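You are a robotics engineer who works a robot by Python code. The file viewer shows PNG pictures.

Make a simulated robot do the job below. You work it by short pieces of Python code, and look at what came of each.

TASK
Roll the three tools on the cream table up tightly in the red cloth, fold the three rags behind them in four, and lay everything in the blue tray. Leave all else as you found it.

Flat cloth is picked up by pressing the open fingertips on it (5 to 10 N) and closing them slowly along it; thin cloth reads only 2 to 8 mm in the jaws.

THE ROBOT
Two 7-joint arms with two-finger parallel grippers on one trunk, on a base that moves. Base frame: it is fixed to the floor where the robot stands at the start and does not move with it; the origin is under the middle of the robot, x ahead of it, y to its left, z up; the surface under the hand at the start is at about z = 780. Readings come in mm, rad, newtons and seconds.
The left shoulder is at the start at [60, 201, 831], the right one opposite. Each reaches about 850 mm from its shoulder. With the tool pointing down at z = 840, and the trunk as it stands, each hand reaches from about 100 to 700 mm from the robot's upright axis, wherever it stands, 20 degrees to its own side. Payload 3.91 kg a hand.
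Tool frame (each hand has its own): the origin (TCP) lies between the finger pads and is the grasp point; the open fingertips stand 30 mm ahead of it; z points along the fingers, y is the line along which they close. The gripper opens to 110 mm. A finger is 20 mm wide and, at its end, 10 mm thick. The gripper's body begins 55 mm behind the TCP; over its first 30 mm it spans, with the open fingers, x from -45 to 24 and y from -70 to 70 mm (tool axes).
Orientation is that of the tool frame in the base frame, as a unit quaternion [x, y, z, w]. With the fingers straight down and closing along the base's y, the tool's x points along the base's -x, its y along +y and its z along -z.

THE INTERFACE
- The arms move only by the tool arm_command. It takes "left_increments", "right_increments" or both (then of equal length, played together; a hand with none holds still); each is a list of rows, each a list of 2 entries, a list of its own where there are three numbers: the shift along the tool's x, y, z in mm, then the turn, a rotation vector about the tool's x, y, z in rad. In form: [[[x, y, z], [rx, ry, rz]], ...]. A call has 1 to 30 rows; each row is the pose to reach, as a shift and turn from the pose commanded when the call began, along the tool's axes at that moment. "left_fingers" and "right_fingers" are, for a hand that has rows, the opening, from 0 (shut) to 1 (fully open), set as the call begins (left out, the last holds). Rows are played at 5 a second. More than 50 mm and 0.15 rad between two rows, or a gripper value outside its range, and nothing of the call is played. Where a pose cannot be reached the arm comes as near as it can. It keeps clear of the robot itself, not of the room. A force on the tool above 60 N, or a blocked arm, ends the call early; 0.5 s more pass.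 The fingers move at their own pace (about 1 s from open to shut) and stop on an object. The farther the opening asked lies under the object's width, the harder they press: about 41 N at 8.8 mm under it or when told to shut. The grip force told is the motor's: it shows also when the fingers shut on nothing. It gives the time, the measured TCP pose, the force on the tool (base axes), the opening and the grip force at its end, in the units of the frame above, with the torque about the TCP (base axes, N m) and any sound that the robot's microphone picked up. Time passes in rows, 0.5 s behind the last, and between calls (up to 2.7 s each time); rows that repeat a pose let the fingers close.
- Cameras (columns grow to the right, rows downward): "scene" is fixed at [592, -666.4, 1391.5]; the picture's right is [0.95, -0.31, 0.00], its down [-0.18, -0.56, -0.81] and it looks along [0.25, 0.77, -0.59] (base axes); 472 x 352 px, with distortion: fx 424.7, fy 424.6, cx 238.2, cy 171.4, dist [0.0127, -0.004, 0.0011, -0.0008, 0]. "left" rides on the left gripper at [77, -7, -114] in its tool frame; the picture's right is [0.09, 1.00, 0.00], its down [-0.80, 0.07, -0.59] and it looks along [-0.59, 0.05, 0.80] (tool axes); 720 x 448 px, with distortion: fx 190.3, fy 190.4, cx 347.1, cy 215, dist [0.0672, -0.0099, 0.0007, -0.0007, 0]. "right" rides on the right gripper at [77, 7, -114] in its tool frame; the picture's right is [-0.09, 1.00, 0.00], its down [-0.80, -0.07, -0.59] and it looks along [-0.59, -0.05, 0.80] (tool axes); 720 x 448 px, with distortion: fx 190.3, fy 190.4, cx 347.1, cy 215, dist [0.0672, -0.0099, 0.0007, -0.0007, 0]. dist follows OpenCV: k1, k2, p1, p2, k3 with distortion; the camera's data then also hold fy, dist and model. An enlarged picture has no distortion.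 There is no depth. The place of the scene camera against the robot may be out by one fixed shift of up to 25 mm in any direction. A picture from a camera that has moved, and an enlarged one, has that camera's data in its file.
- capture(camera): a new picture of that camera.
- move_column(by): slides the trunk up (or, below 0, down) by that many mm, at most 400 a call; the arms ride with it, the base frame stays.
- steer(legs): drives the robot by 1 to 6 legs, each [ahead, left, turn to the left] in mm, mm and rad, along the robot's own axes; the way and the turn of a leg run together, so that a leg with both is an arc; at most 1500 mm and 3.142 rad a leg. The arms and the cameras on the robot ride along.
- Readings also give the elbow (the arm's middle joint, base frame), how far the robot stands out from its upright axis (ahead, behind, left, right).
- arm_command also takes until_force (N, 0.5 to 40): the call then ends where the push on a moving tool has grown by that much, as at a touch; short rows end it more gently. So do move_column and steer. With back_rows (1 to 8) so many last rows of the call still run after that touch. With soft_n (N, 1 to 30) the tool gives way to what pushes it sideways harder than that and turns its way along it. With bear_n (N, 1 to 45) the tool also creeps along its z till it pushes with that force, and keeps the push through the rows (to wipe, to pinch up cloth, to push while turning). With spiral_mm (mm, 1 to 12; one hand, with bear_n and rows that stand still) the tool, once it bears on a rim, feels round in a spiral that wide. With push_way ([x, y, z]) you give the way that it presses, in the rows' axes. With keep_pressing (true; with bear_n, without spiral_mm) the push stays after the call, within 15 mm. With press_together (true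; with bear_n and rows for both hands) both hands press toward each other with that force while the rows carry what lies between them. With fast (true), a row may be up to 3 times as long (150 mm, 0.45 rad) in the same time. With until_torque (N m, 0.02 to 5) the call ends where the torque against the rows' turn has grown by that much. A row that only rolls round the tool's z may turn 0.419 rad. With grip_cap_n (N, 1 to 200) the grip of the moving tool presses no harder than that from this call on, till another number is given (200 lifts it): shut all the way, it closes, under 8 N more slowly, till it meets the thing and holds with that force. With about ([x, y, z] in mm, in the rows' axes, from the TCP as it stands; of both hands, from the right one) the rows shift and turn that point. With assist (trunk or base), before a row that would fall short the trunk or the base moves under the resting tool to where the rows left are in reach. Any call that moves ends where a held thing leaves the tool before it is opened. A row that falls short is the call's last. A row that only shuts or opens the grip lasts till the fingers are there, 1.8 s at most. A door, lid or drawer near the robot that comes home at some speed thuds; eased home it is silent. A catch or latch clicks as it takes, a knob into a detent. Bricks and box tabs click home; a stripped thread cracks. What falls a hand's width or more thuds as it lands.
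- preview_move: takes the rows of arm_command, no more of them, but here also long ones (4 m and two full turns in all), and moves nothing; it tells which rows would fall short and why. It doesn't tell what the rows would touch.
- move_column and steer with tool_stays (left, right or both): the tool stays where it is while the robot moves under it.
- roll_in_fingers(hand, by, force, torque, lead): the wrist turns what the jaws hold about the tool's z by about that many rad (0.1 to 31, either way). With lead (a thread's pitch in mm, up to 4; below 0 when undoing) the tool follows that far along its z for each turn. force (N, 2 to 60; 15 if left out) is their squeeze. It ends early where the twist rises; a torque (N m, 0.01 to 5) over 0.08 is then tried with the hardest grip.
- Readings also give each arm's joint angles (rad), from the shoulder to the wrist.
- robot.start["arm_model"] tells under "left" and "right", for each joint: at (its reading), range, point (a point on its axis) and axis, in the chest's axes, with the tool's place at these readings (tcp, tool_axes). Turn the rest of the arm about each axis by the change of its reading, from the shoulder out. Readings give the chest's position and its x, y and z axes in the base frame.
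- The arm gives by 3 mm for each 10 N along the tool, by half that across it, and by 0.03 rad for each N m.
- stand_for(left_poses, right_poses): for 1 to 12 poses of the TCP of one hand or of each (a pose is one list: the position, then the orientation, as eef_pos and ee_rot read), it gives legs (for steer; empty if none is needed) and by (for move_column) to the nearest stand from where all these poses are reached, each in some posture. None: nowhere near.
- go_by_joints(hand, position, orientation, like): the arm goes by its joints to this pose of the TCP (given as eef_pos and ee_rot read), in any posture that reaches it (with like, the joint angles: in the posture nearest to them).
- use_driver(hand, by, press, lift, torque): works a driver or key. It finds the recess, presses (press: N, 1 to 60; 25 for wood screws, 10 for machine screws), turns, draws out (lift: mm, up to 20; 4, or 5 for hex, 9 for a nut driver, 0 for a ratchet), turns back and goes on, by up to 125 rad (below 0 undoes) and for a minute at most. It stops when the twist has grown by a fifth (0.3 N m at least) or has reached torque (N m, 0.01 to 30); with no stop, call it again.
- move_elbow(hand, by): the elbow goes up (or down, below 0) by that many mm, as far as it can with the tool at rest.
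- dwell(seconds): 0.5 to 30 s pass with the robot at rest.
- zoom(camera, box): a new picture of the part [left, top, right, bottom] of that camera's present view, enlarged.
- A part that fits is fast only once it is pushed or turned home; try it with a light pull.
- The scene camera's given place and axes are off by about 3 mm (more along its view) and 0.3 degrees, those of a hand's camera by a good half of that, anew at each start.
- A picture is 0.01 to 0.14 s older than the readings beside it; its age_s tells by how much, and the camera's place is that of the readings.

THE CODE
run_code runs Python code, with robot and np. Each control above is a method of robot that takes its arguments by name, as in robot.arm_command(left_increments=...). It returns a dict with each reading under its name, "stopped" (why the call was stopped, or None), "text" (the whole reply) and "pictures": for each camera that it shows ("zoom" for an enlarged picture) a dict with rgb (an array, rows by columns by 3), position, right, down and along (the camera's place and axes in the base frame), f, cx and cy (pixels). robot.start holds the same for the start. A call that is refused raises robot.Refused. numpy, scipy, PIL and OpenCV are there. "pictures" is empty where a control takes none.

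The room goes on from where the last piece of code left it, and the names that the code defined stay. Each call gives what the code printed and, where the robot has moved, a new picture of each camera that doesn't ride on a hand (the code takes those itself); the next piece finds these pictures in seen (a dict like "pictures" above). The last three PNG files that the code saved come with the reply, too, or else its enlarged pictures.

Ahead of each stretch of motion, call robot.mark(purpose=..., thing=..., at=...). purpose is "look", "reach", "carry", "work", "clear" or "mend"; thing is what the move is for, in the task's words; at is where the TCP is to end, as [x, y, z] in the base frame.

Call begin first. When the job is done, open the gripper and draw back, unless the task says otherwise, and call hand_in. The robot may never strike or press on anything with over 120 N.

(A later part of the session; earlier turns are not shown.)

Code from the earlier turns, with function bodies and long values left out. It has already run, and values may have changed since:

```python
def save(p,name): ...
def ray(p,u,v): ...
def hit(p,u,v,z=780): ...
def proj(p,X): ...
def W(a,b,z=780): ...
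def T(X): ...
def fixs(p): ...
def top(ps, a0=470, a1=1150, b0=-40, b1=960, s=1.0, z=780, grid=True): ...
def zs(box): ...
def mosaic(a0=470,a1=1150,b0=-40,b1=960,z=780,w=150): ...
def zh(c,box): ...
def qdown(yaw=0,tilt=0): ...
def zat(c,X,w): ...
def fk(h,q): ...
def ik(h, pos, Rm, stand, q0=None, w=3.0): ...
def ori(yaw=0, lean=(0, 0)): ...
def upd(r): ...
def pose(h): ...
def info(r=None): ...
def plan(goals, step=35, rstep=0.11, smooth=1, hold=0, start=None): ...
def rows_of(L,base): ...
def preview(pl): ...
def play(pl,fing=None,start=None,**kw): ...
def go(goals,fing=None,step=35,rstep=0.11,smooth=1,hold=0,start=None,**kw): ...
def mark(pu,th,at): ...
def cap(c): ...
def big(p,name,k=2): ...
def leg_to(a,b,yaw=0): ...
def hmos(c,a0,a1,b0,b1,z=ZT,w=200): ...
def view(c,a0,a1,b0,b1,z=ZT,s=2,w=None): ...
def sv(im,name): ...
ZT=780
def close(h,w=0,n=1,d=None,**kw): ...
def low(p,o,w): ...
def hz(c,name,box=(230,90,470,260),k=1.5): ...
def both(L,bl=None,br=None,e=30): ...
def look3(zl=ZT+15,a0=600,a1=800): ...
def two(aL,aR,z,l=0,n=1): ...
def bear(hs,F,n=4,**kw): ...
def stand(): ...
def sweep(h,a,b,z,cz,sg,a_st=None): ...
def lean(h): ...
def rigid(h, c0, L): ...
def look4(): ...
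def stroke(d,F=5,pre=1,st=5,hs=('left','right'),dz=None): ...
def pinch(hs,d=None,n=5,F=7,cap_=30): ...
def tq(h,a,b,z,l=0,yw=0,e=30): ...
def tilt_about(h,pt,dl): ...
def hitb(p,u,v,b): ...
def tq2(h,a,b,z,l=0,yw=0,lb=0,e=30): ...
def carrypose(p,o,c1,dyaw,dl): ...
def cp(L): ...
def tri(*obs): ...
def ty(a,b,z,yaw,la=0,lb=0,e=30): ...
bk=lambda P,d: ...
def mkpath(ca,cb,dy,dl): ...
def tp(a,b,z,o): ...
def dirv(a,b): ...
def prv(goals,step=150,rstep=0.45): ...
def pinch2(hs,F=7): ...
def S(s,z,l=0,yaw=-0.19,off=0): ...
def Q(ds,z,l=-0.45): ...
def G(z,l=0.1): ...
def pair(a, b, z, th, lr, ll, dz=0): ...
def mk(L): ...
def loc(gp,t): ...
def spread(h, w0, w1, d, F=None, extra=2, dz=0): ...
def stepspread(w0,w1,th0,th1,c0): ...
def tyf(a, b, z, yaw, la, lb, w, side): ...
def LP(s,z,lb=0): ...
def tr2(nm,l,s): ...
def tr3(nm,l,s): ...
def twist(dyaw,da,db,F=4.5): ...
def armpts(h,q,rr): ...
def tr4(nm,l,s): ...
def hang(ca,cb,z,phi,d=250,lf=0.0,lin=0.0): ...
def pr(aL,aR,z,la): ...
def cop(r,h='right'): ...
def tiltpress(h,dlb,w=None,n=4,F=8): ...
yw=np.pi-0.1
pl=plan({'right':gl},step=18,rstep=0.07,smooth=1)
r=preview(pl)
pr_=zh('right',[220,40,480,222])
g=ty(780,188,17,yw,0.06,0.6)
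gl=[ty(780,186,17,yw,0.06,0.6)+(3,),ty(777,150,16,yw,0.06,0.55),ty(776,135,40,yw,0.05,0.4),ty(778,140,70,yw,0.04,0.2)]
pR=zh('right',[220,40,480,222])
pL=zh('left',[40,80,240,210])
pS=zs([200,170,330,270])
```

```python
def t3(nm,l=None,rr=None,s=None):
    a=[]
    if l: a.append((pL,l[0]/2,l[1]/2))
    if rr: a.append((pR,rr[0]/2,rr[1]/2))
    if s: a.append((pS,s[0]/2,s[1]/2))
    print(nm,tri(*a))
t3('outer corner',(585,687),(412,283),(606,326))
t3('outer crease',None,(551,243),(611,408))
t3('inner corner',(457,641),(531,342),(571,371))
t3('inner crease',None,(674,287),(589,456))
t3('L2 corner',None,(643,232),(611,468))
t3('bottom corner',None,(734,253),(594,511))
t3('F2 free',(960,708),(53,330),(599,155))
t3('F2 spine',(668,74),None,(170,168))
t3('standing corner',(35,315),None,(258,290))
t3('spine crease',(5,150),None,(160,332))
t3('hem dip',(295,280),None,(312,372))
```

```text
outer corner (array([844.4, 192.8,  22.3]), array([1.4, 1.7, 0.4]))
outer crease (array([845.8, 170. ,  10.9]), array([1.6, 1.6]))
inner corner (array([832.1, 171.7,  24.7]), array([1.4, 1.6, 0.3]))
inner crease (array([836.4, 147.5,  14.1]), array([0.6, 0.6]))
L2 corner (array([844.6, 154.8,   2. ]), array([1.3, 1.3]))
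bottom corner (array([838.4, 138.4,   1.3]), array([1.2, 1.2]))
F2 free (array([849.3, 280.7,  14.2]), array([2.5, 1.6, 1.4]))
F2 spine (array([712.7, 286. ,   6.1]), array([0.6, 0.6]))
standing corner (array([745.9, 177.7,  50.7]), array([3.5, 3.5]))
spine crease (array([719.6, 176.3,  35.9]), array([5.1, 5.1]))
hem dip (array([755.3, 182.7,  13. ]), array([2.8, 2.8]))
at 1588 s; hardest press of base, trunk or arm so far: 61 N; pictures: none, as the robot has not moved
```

```python
yL=-np.pi/2-0.06; yR=np.pi/2-0.06
gL=[ty(765,450,130,-0.7,0.05,-0.25),ty(780,300,70,-1.5,0.03,-0.45),ty(782,266,14,yL,-0.029,-0.48)]
gR=[ty(762,160,78,2.3,0.02,0.2),ty(740,205,72,yR,0.0,0.28),ty(737,216,35,yR,0.0,0.28)]
pl=plan({'left':gL,'right':gR},step=26,rstep=0.12,smooth=1)
r=preview(pl)
if 'every row' in r['text']:
    mark('reach','grey rag',gL[-1][0])
    r=play(pl,fing={'right':0,'left':50})
info()
pR=cap('right'); big(pR,'r.png',2)
pL=cap('left'); big(pL,'l.png',2)
pS=zs([200,150,330,270]); big(pS,'s.png',2)
```

```text
preview: every row is in reach
["left joints allow a turn about the tool's z of: [2.094, -4.887]", "right joints allow a turn about the tool's z of: [1.92, -4.712]", 'hardest press of base, trunk or arm so far: 61 N', 'stops so far: 2']
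t=1592.6 stop=None
 left: [782.4 280.  819.4] z[-0.03 -0.46 -0.89] x[ 0.06  0.89 -0.46] F[-0.3  0.   1. ] w=49.6 g=0.0 q=[ 0.12  1.05  0.43  1.48 -0.36  0.75 -1.35]
 right: [737.1 207.2 843.2] z[ 0.01  0.27 -0.96] x[-0.06 -0.96 -0.27] F[-0.4 -0.2  0.9] w=0.0 g=15.5 q=[-0.96  1.18 -1.09  1.81 -1.93 -0.96  1.11]
at 1593 s; hardest press of base, trunk or arm so far: 61 N; pictures: scene, r.png, l.png, s.png
```

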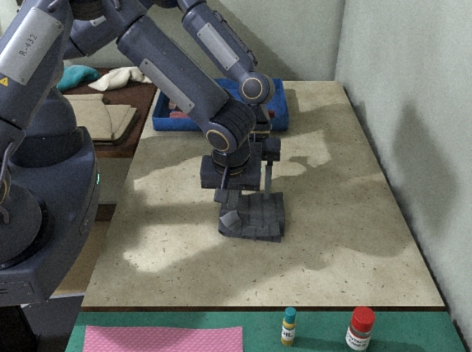

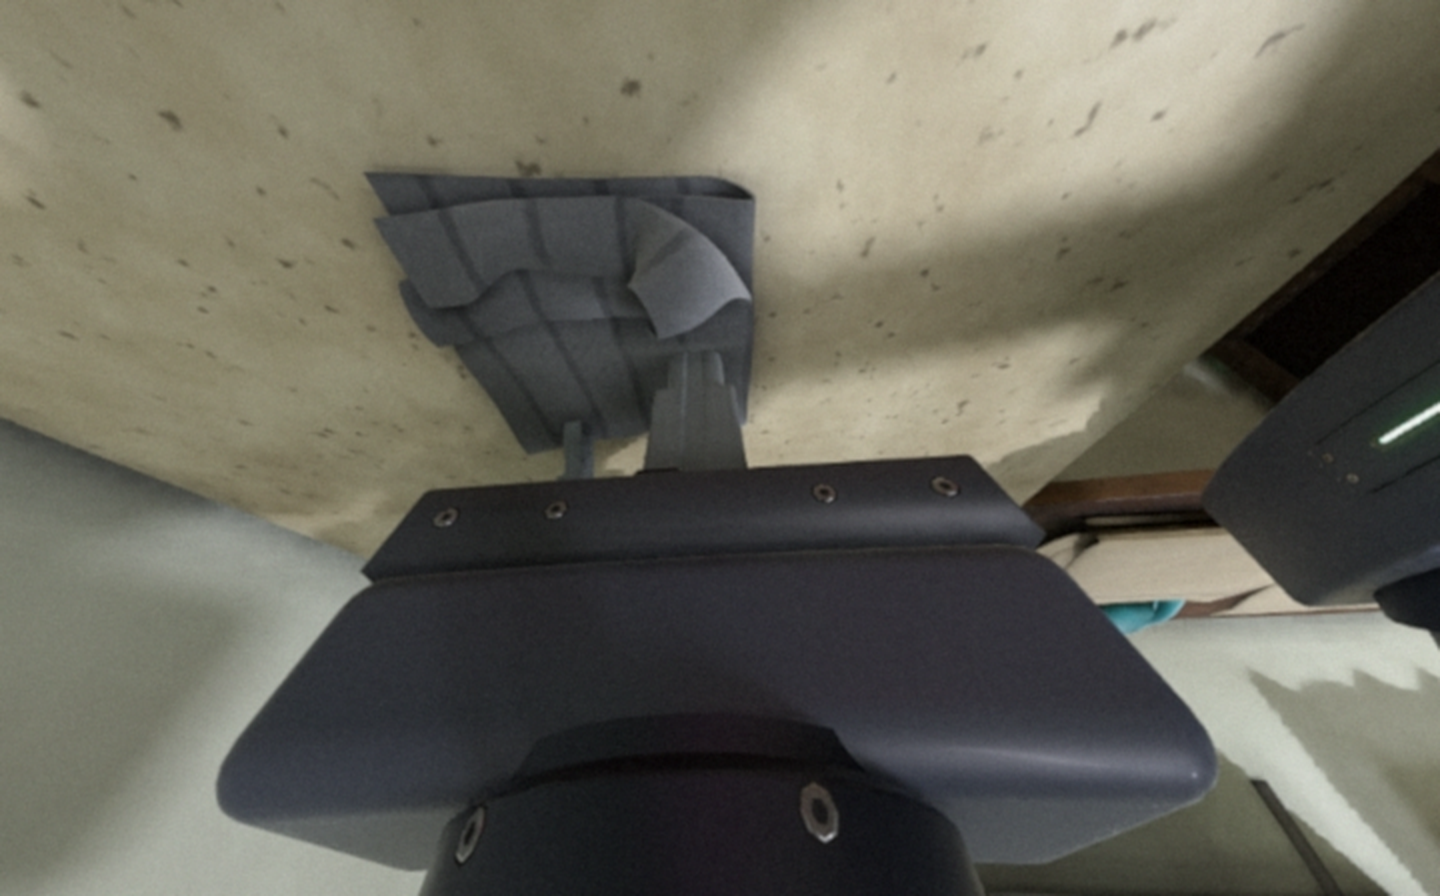

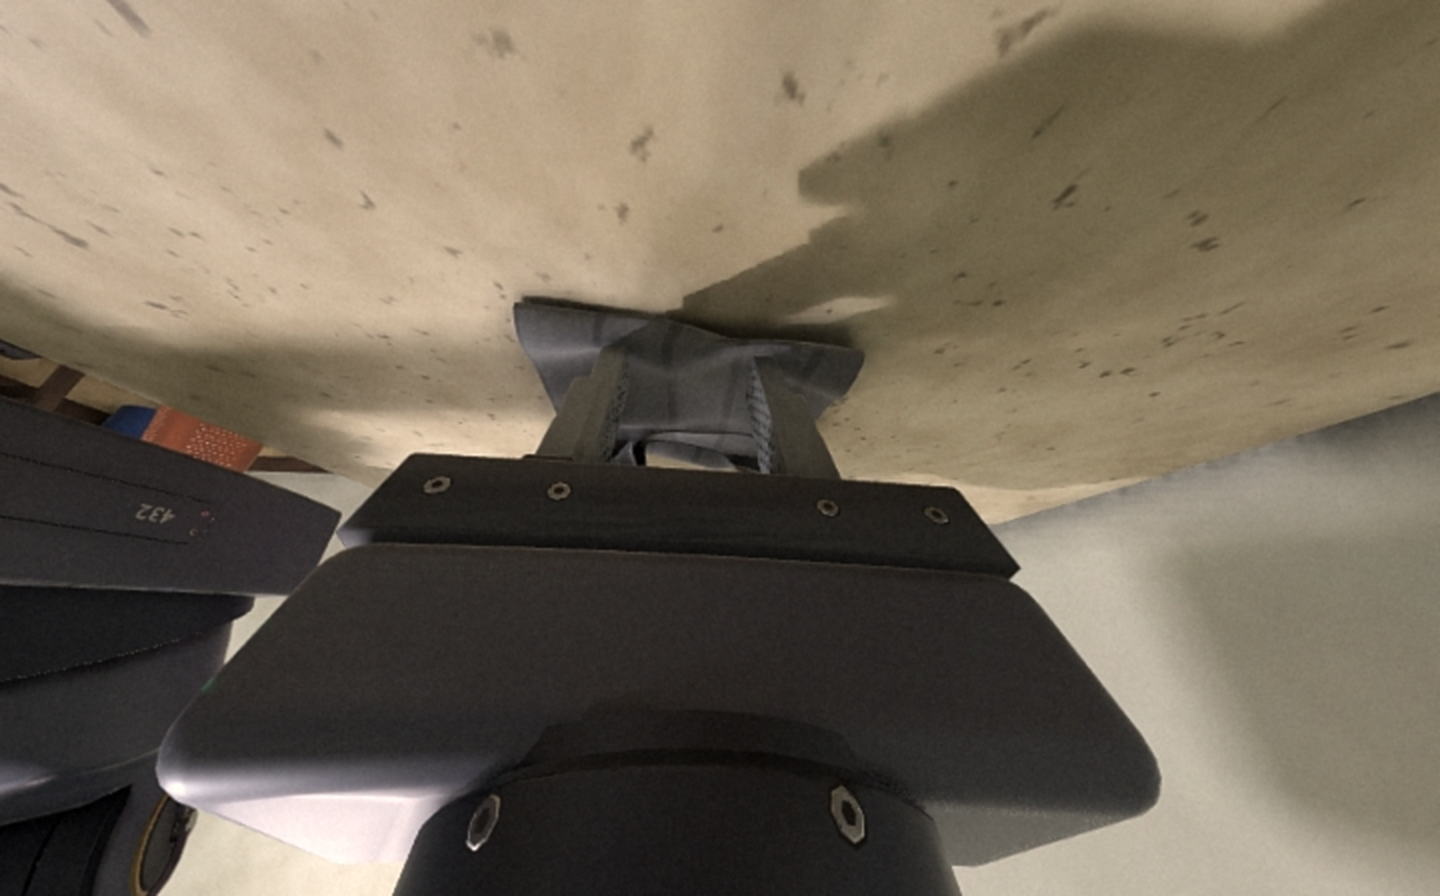

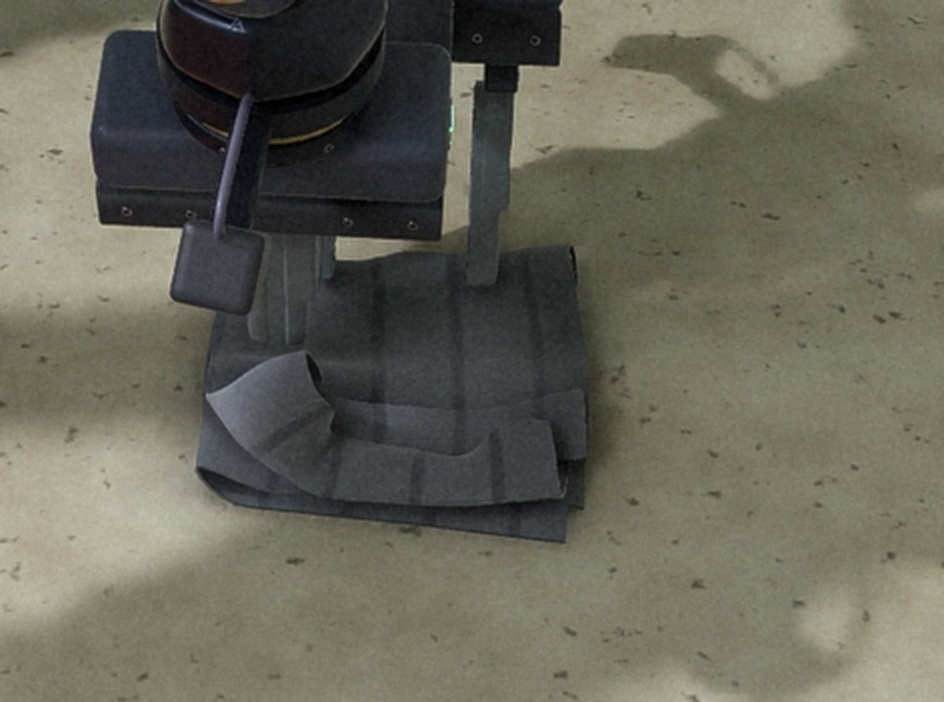

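```python
o0=pose('left')[1]
mark('work','grey rag',ty(738,145,11,yR,0,0.2)[0])
bear(['left'],7,n=4,keep_pressing=True,push_way=[float(x) for x in o0.inv().apply([0,0,-1])])
gR=[ty(738,212,14,yR,0.0,0.27),ty(738,180,11,yR,0.0,0.2),ty(742,148,10,yR,0.0,0.12)]
go({'right':gR},step=10,smooth=1)
info()
pR=zh('right',[180,50,420,230]); big(pR,'r.png',2)
pS=zs([200,170,330,270]); big(pS,'s.png',2)
```

```text
["right joints allow a turn about the tool's z of: [1.92, -4.538]", 'hardest press of base, trunk or arm so far: 61 N', 'stops so far: 2']
t=1596.6 stop=None
 left: [782.7 280.1 816.1] z[-0.02 -0.46 -0.89] x[ 0.06  0.89 -0.46] F[-0.8 -0.2  6.8] w=49.6 g=0.0 q=[ 0.12  1.06  0.42  1.48 -0.36  0.74 -1.35]
 right: [741.8 144.7 819.8] z[-0.    0.12 -0.99] x[-0.06 -0.99 -0.12] F[-0.2 -0.3  0.5] w=0.0 g=15.5 q=[-0.91  1.26 -1.15  1.82 -1.99 -0.94  1.06]
at 1597 s; hardest press of base, trunk or arm so far: 61 N; pictures: scene, r.png, s.png
```

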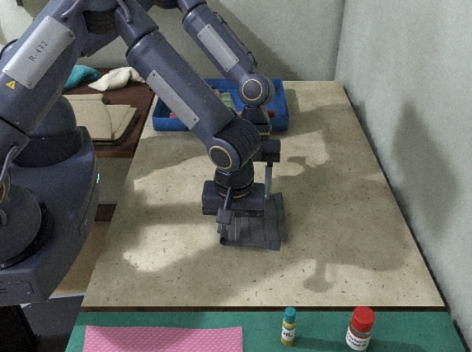

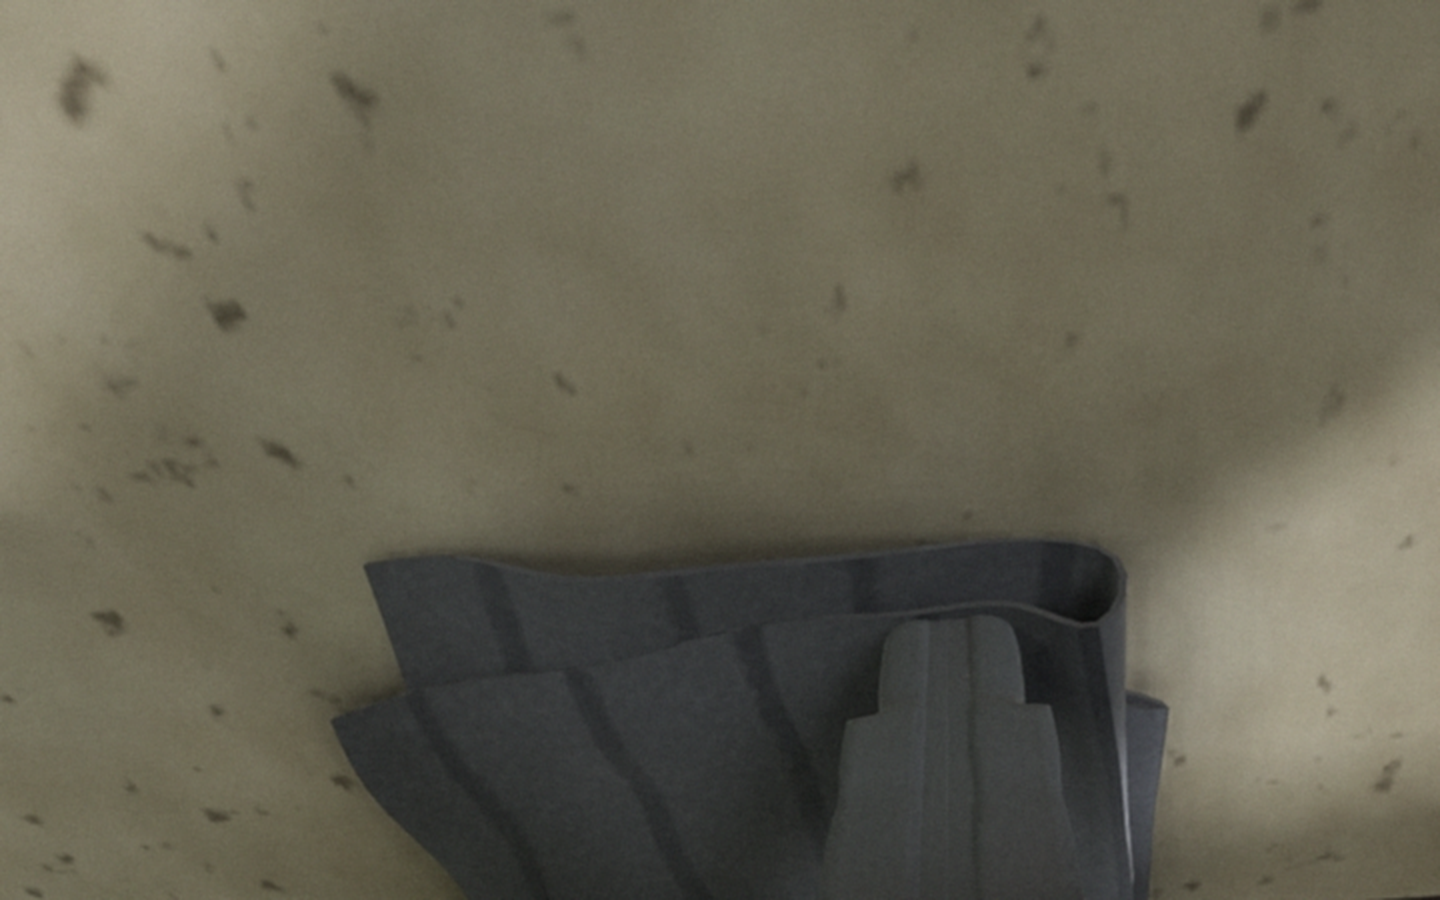

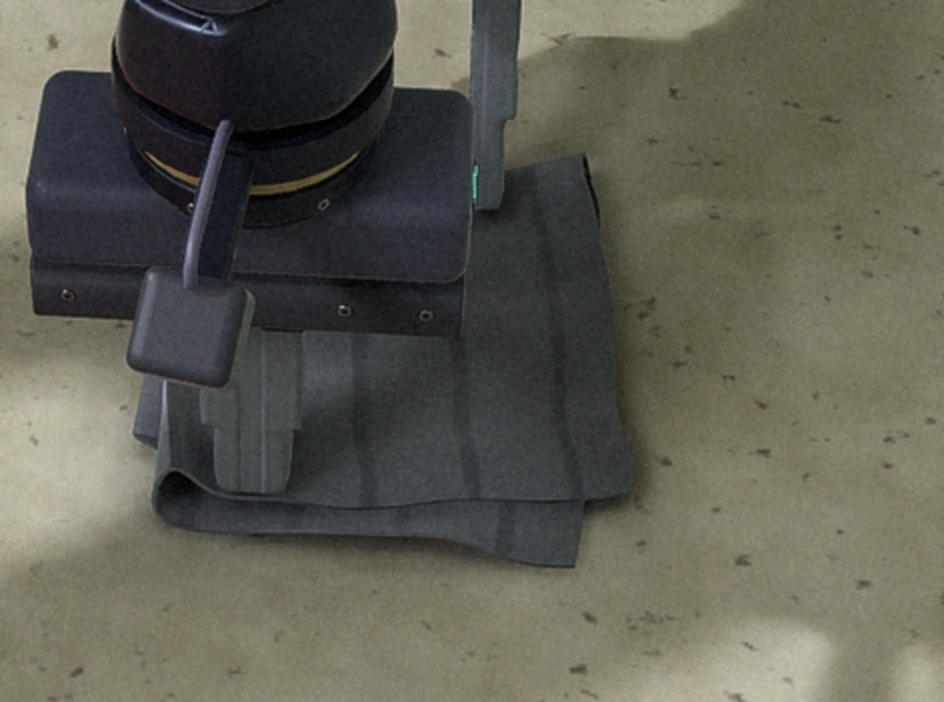

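```python
gR=[ty(742,146,45,yR,0.0,0.12),ty(750,110,110,yR,0.05,0.1),ty(760,70,150,yR,0.1,0.05)]
gL=[ty(782,270,35,yL,-0.02,-0.45),ty(782,280,60,-0.9,0.0,-0.25),ty(782,272,42,-0.05,0.02,-0.05)]
pl=plan({'left':gL,'right':gR},step=22,rstep=0.12,smooth=1)
r=preview(pl)
if 'every row' in r['text']:
    mark('reach','grey rag',gL[-1][0])
    r=play(pl,fing={'right':20,'left':46})
info()
sv(view('left',680,880,100,320,z=ZT+10,s=4),'top.png')
pL=cap('left'); big(pL,'l.png',2)
pS=zs([200,170,330,270]); big(pS,'s.png',2)
```

```text
preview: every row is in reach
["left joints allow a turn about the tool's z of: [3.84, -1.396]", "right joints allow a turn about the tool's z of: [2.094, -4.538]", 'hardest press of base, trunk or arm so far: 61 N', 'stops so far: 2']
t=1601.5 stop=None
 left: [781.3 274.4 848.7] z[ 0.01 -0.05 -1.  ] x[-1.    0.05 -0.01] F[-0.3 -0.1  0.6] w=45.6 g=0.1 q=[-0.5   0.98 -0.21  1.46 -0.15  0.82  0.3 ]
 right: [756.9  67.9 959.3] z[ 0.1   0.05 -0.99] x[-0.06 -1.   -0.06] F[-0.  -0.3  0.2] w=19.9 g=0.0 q=[-1.03  1.02 -1.49  1.82 -2.27 -1.1   1.08]
at 1601 s; hardest press of base, trunk or arm so far: 61 N; pictures: scene, top.png, l.png, s.png
```

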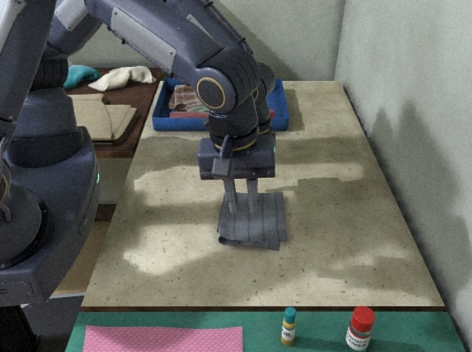

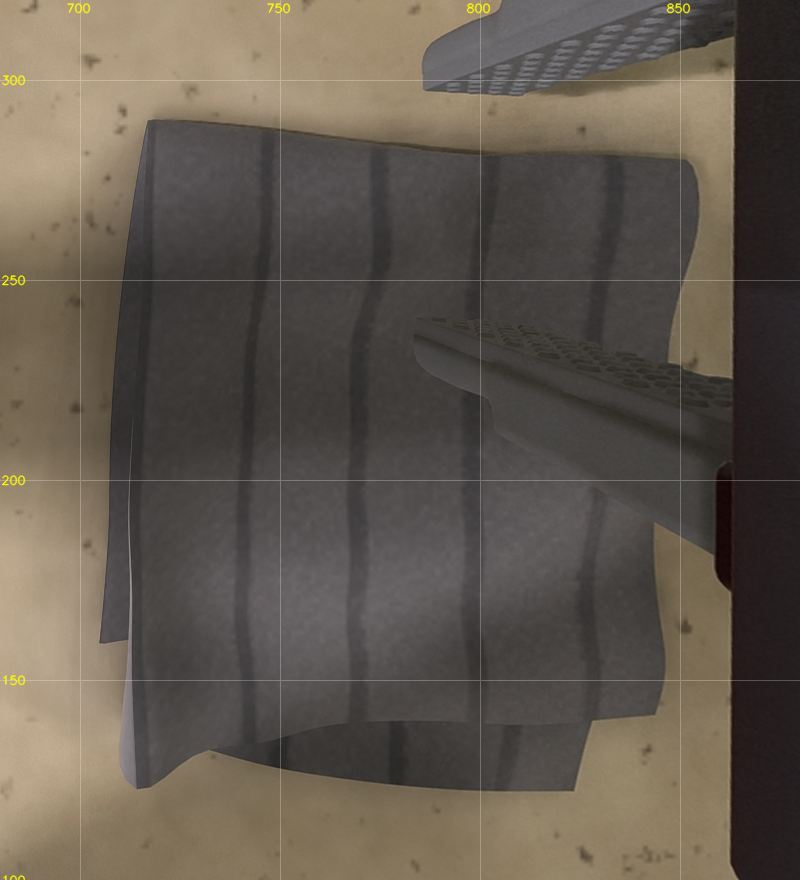

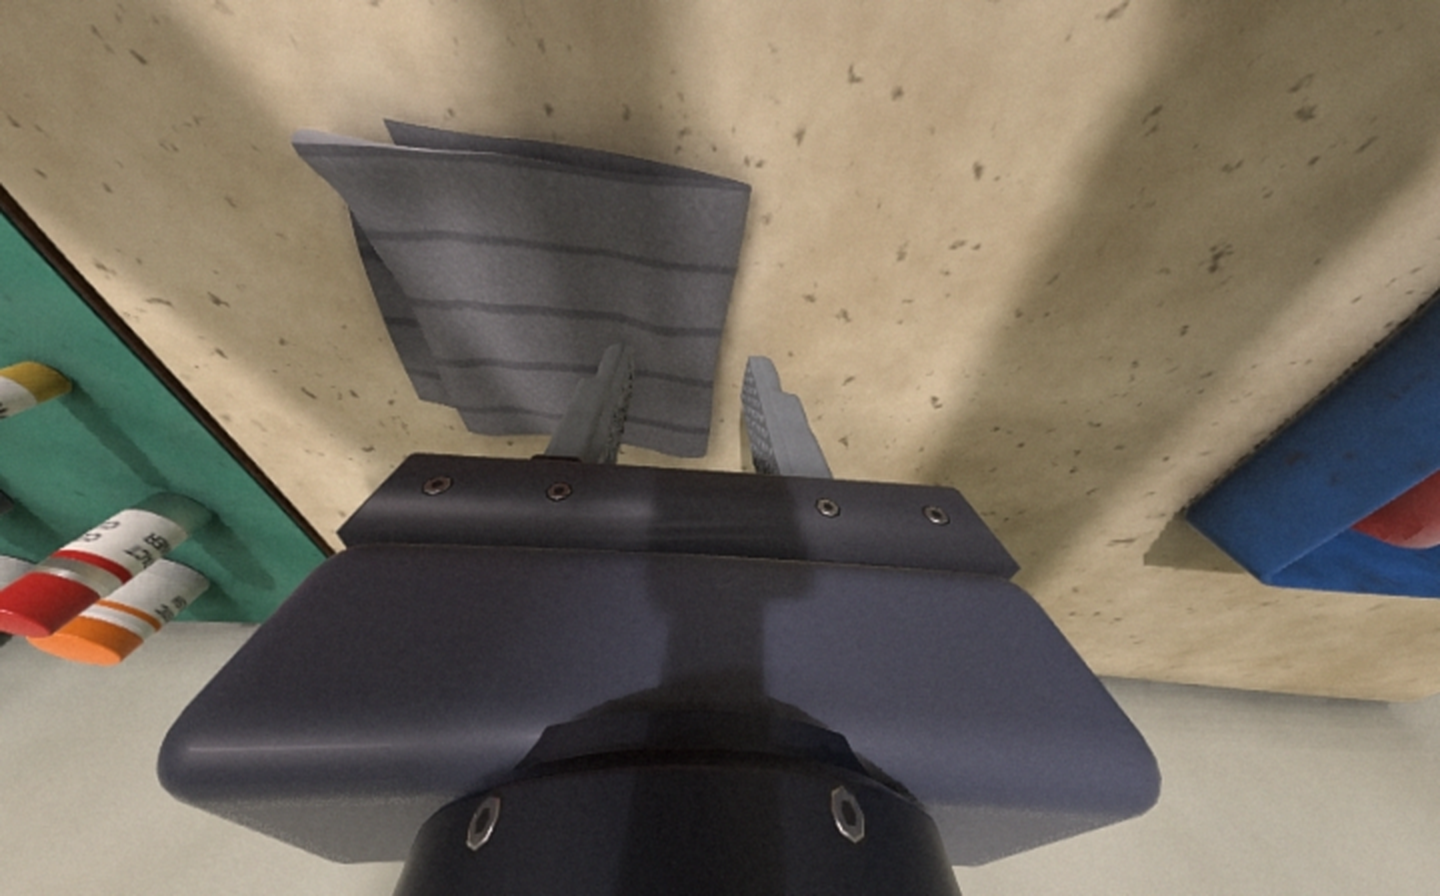

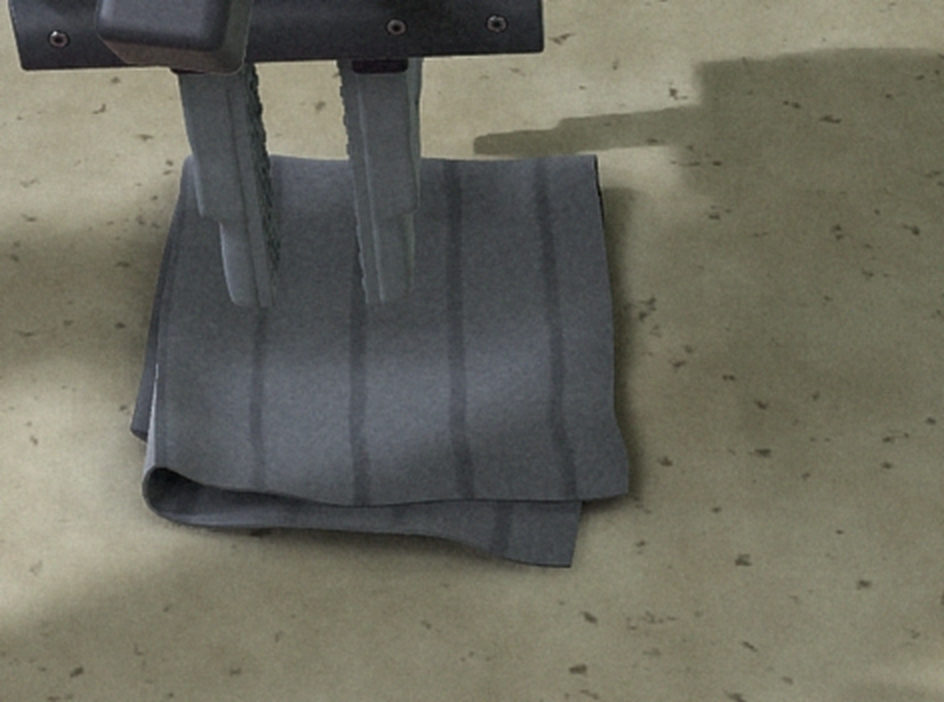

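```python
g=ty(782,271,6,-0.06,0.0,-0.08)
mark('reach','grey rag',g[0])
go({'left':[g]},fing={'left':40},step=10,smooth=0)
pinch2(['left'],F=7)
info()
big(zh('left',[260,110,440,222]),'l.png',1)
pS=zs([200,150,330,270]); big(pS,'s.png',2)
```

```text
["left joints allow a turn about the tool's z of: [3.84, -1.745]", 'hardest press of base, trunk or arm so far: 61 N', 'stops so far: 2']
t=1607.2 stop=None
 left: [783.  273.  813.1] z[ 0.01 -0.08 -1.  ] x[-1.    0.05 -0.01] F[0.2 0.5 6.6] w=12.2 g=24.1 q=[-0.45  1.05 -0.19  1.45 -0.14  0.74  0.28]
 right: [756.6  68.  958.7] z[ 0.1   0.05 -0.99] x[-0.06 -1.   -0.06] F[-0.  -0.2  0.3] w=19.9 g=0.0 q=[-1.03  1.02 -1.49  1.82 -2.27 -1.1   1.08]
at 1607 s; hardest press of base, trunk or arm so far: 61 N; pictures: scene, l.png, s.png
```

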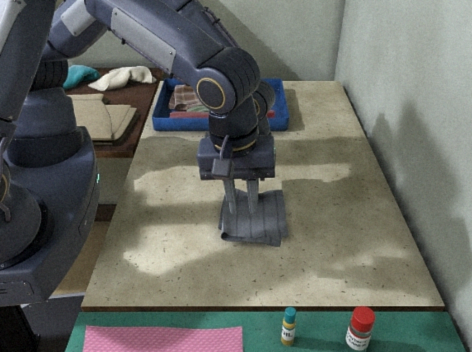

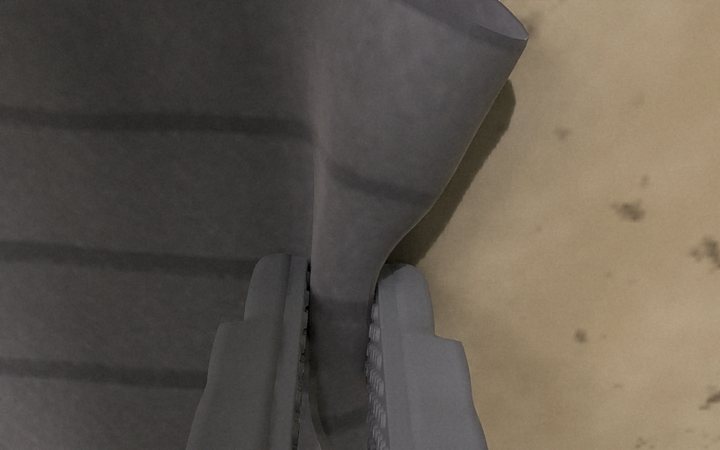

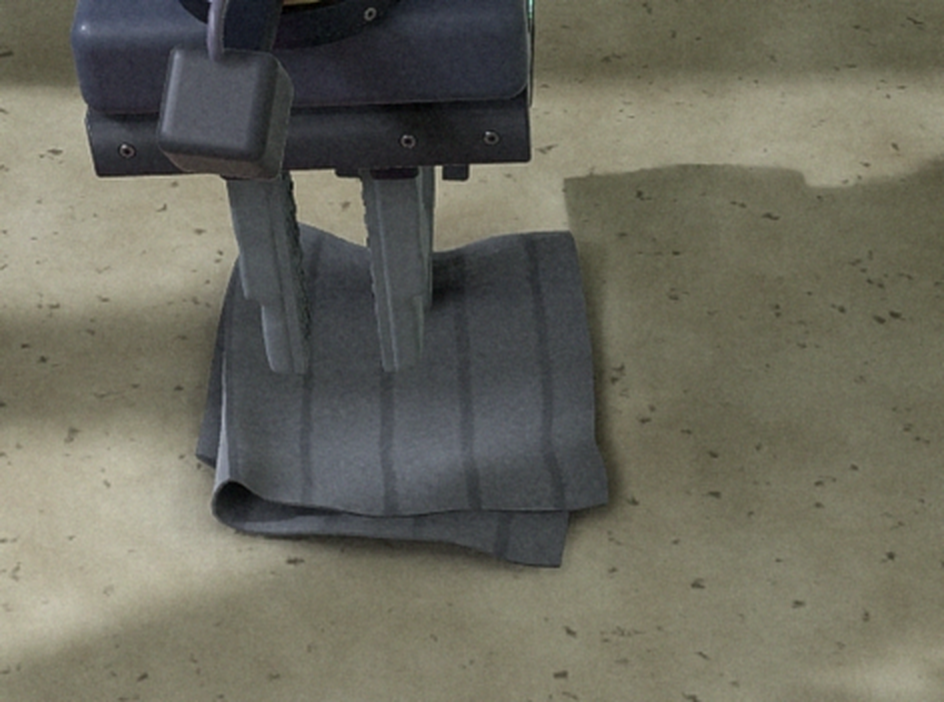

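```python
gl=[ty(786,305,24,-0.05,0.01,-0.3),ty(803,470,52,-0.01,0.02,-0.45),ty(811,556,94,0.0,0.03,-0.52),ty(811,610,100,0.0,0.04,-0.46),ty(811,670,94,0.0,0.06,-0.32)]
rest=[ty(811,755,58,0.0,0.1,-0.06),ty(811,798,20,0.0,0.12,0.04)]
r=preview(plan({'left':gl+rest},step=30,rstep=0.1,smooth=0))
if 'every row' in r['text']:
    mark('carry','grey rag',rest[-1][0])
    r=play(plan({'left':gl},step=18,rstep=0.06,smooth=1))
info(); print(armpts('left',r['left_joint angles'],r)[[3,4,5]].round())
pL=cap('left'); big(pL,'l.png',2)
pS=zs([170,50,320,170]); big(pS,'s.png',2)
```

```text
preview: every row is in reach
["left joints allow a turn about the tool's z of: [2.618, -3.84]", 'hardest press of base, trunk or arm so far: 61 N', 'stops so far: 2']
t=1614.1 stop=None
 left: [810.9 678.8 899.3] z[ 0.06 -0.32 -0.95] x[-1.   -0.   -0.06] F[-0.  -0.3  0.6] w=10.9 g=22.2 q=[ 0.43  0.93  0.02  0.82 -0.03  1.37 -0.55]
 right: [756.6  69.  958.9] z[ 0.1   0.05 -0.99] x[-0.06 -1.   -0.06] F[-0.  -0.3  0.3] w=19.9 g=0.1 q=[-1.03  1.02 -1.49  1.82 -2.27 -1.1   1.08]
[[ 531.  612. 1190.]
 [ 617.  654. 1160.]
 [ 798.  743. 1095.]]
at 1614 s; hardest press of base, trunk or arm so far: 61 N; pictures: scene, l.png, s.png
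```

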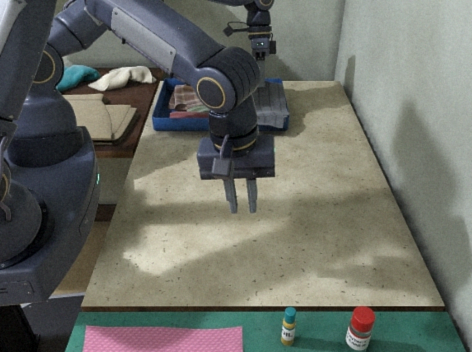

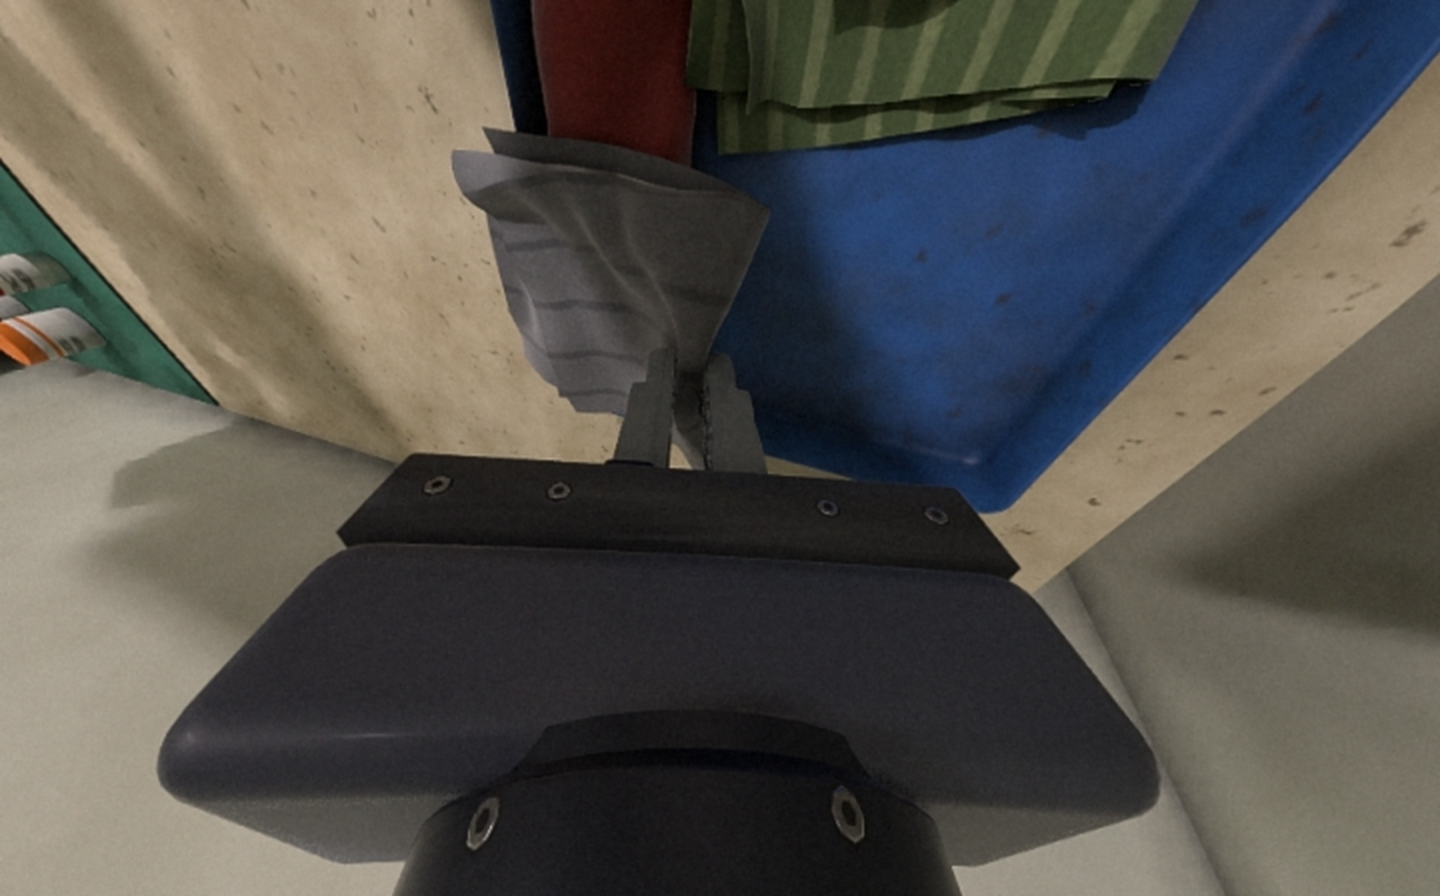

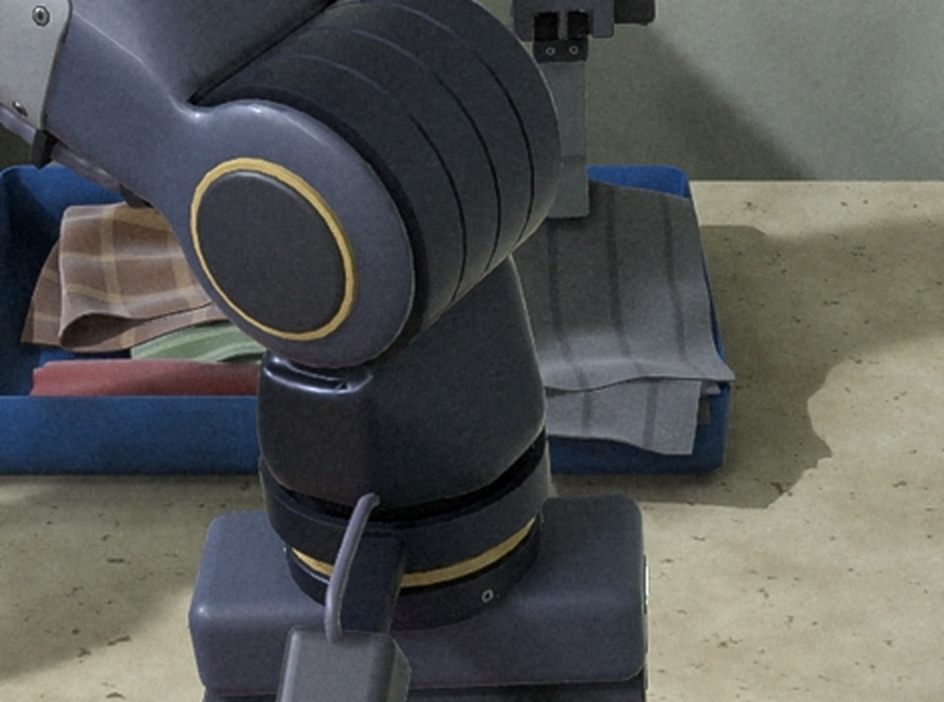

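```python
rest=[ty(807,715,80,0.0,0.07,-0.2),ty(805,765,52,0.0,0.1,-0.05),ty(805,799,21,0.0,0.1,0.04)]
gR=[ty(790,65,185,yR,0.12,0.03),ty(830,58,225,yR,0.15,0.0),ty(860,52,255,yR,0.17,0.0)]
pl=plan({'left':rest,'right':gR},step=11,rstep=0.05,smooth=1)
r=preview(pl)
if 'every row' in r['text']:
    r=play(pl)
info(); print(armpts('left',r['left_joint angles'],r)[[3,4,5]].round())
pL=cap('left'); big(pL,'l.png',2)
pS=zs([145,55,295,150]); big(pS,'s.png',2)
```

```text
preview: every row is in reach
["left joints allow a turn about the tool's z of: [2.618, -3.84]", "right joints allow a turn about the tool's z of: [1.92, -4.538]", 'hardest press of base, trunk or arm so far: 61 N', 'stops so far: 2']
t=1618.9 stop=None
 left: [802.1 797.8 830.9] z[ 0.1   0.04 -0.99] x[-1.   0.  -0.1] F[-0.4 -0.   0.6] w=10.9 g=22.1 q=[ 0.49  1.04 -0.11  0.74 -0.19  1.08 -0.61]
 right: [ 854.8   51.3 1065. ] z[ 0.17  0.   -0.99] x[-0.06 -1.   -0.01] F[ 0.  -0.4  0.6] w=19.9 g=0.0 q=[-0.84  1.   -1.55  1.31 -2.37 -1.37  1.24]
[[ 541.  625. 1153.]
 [ 618.  678. 1116.]
 [ 781.  788. 1037.]]
at 1619 s; hardest press of base, trunk or arm so far: 61 N; pictures: scene, l.png, s.png
```

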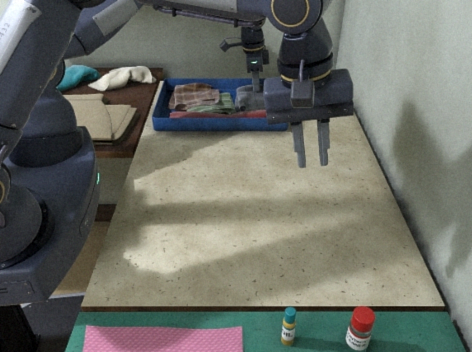

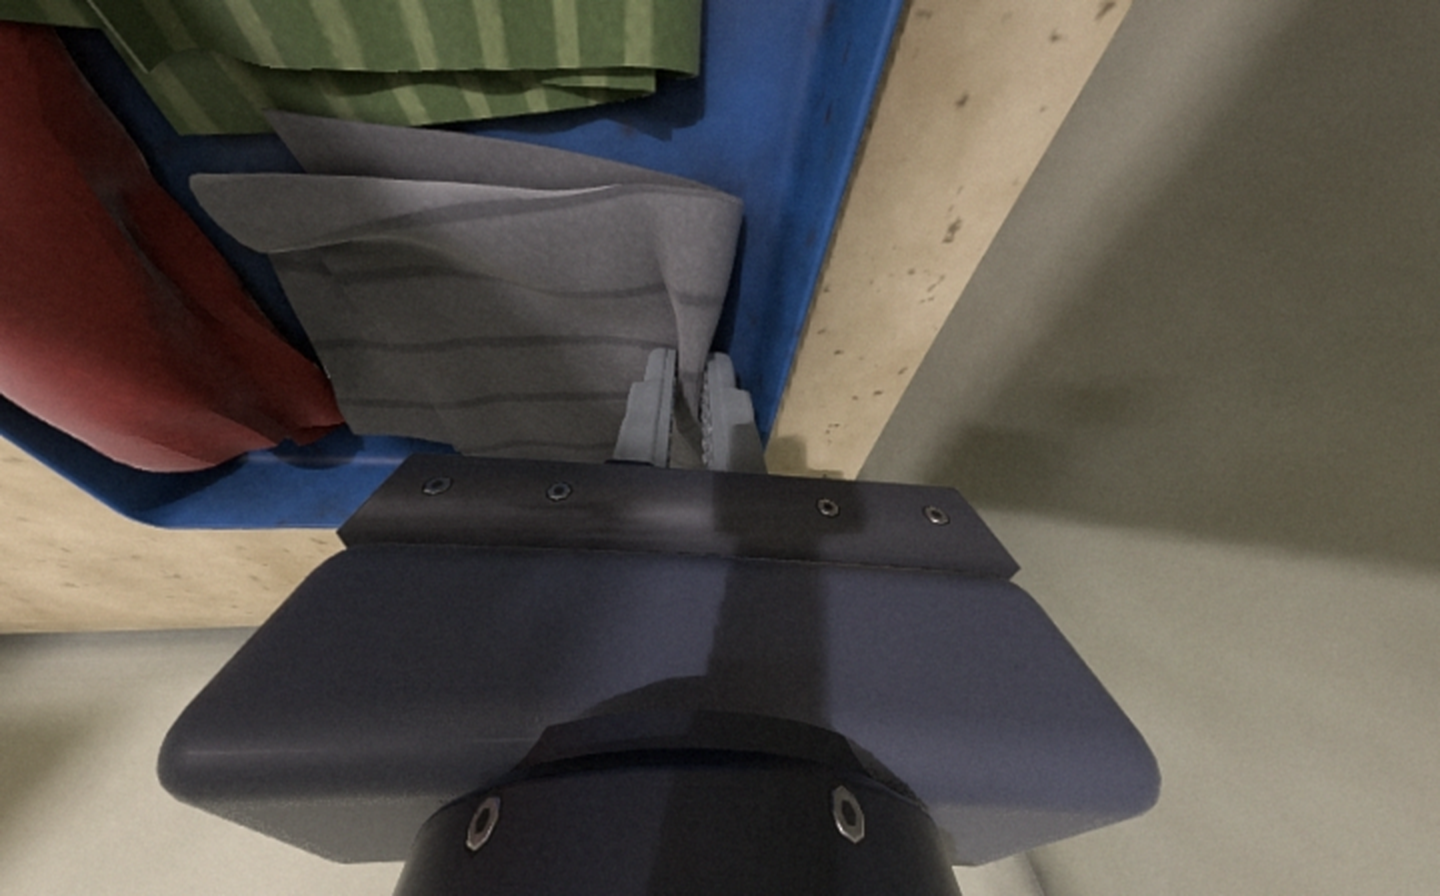

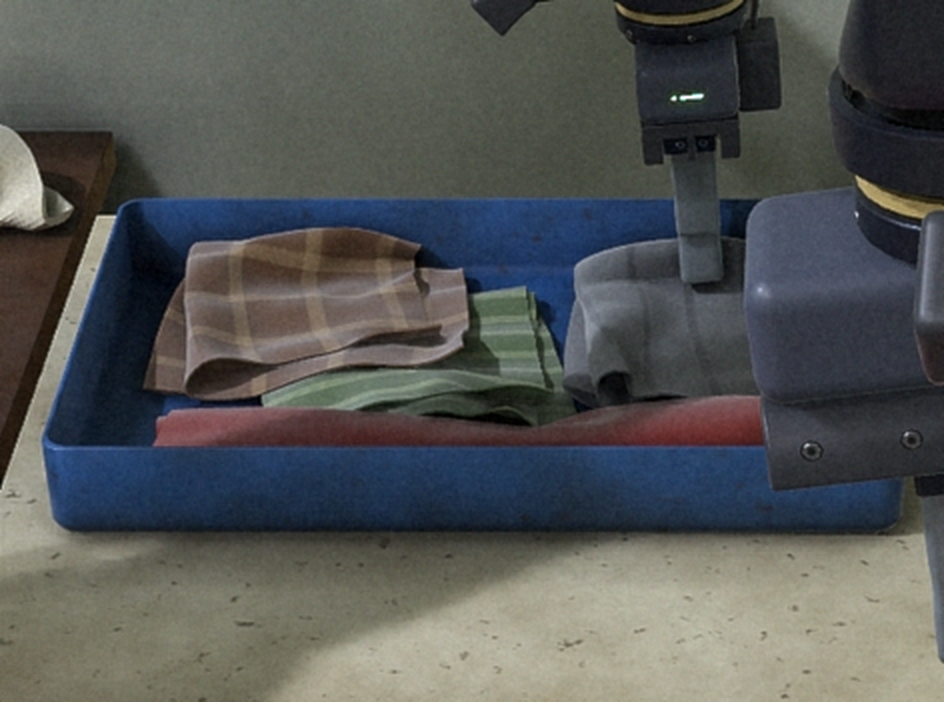

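```python
gl=[ty(805,799,20,0.0,0.1,0.04)+(3,),ty(805,802,45,0.0,0.1,0.12),ty(805,798,75,0.0,0.1,0.2),ty(815,735,135,0.0,0.08,0.12)]
pl=plan({'left':gl},step=13,rstep=0.06,smooth=0)
r=preview(pl)
mark('clear','grey rag',gl[-1][0])
r=play(pl,fing={'left':22})
info(); print(armpts('left',r['left_joint angles'],r)[[3,4,5]].round())
sv(view('left',600,910,550,850,z=ZT+15,s=3),'top.png')
pL=cap('left'); big(pL,'l.png',2)
pS=zs([145,55,295,150]); big(pS,'s.png',2)
```

```text
preview: every row is in reach
["left joints allow a turn about the tool's z of: [2.793, -3.84]", 'hardest press of base, trunk or arm so far: 61 N', 'stops so far: 2']
t=1622.9 stop=None
 left: [812.  731.5 945.1] z[ 0.08  0.12 -0.99] x[-1.    0.   -0.08] F[-0.6  0.1  0.4] w=22.1 g=0.0 q=[ 0.26  0.8  -0.19  0.95 -0.28  1.15 -0.43]
 right: [ 854.6   50.9 1064.6] z[ 0.17  0.   -0.99] x[-0.06 -1.   -0.01] F[ 0.  -0.1  0.3] w=19.9 g=0.1 q=[-0.84  1.   -1.55  1.31 -2.37 -1.37  1.24]
[[ 525.  573. 1239.]
 [ 611.  615. 1211.]
 [ 793.  705. 1149.]]
at 1623 s; hardest press of base, trunk or arm so far: 61 N; pictures: scene, top.png, l.png, s.png
```

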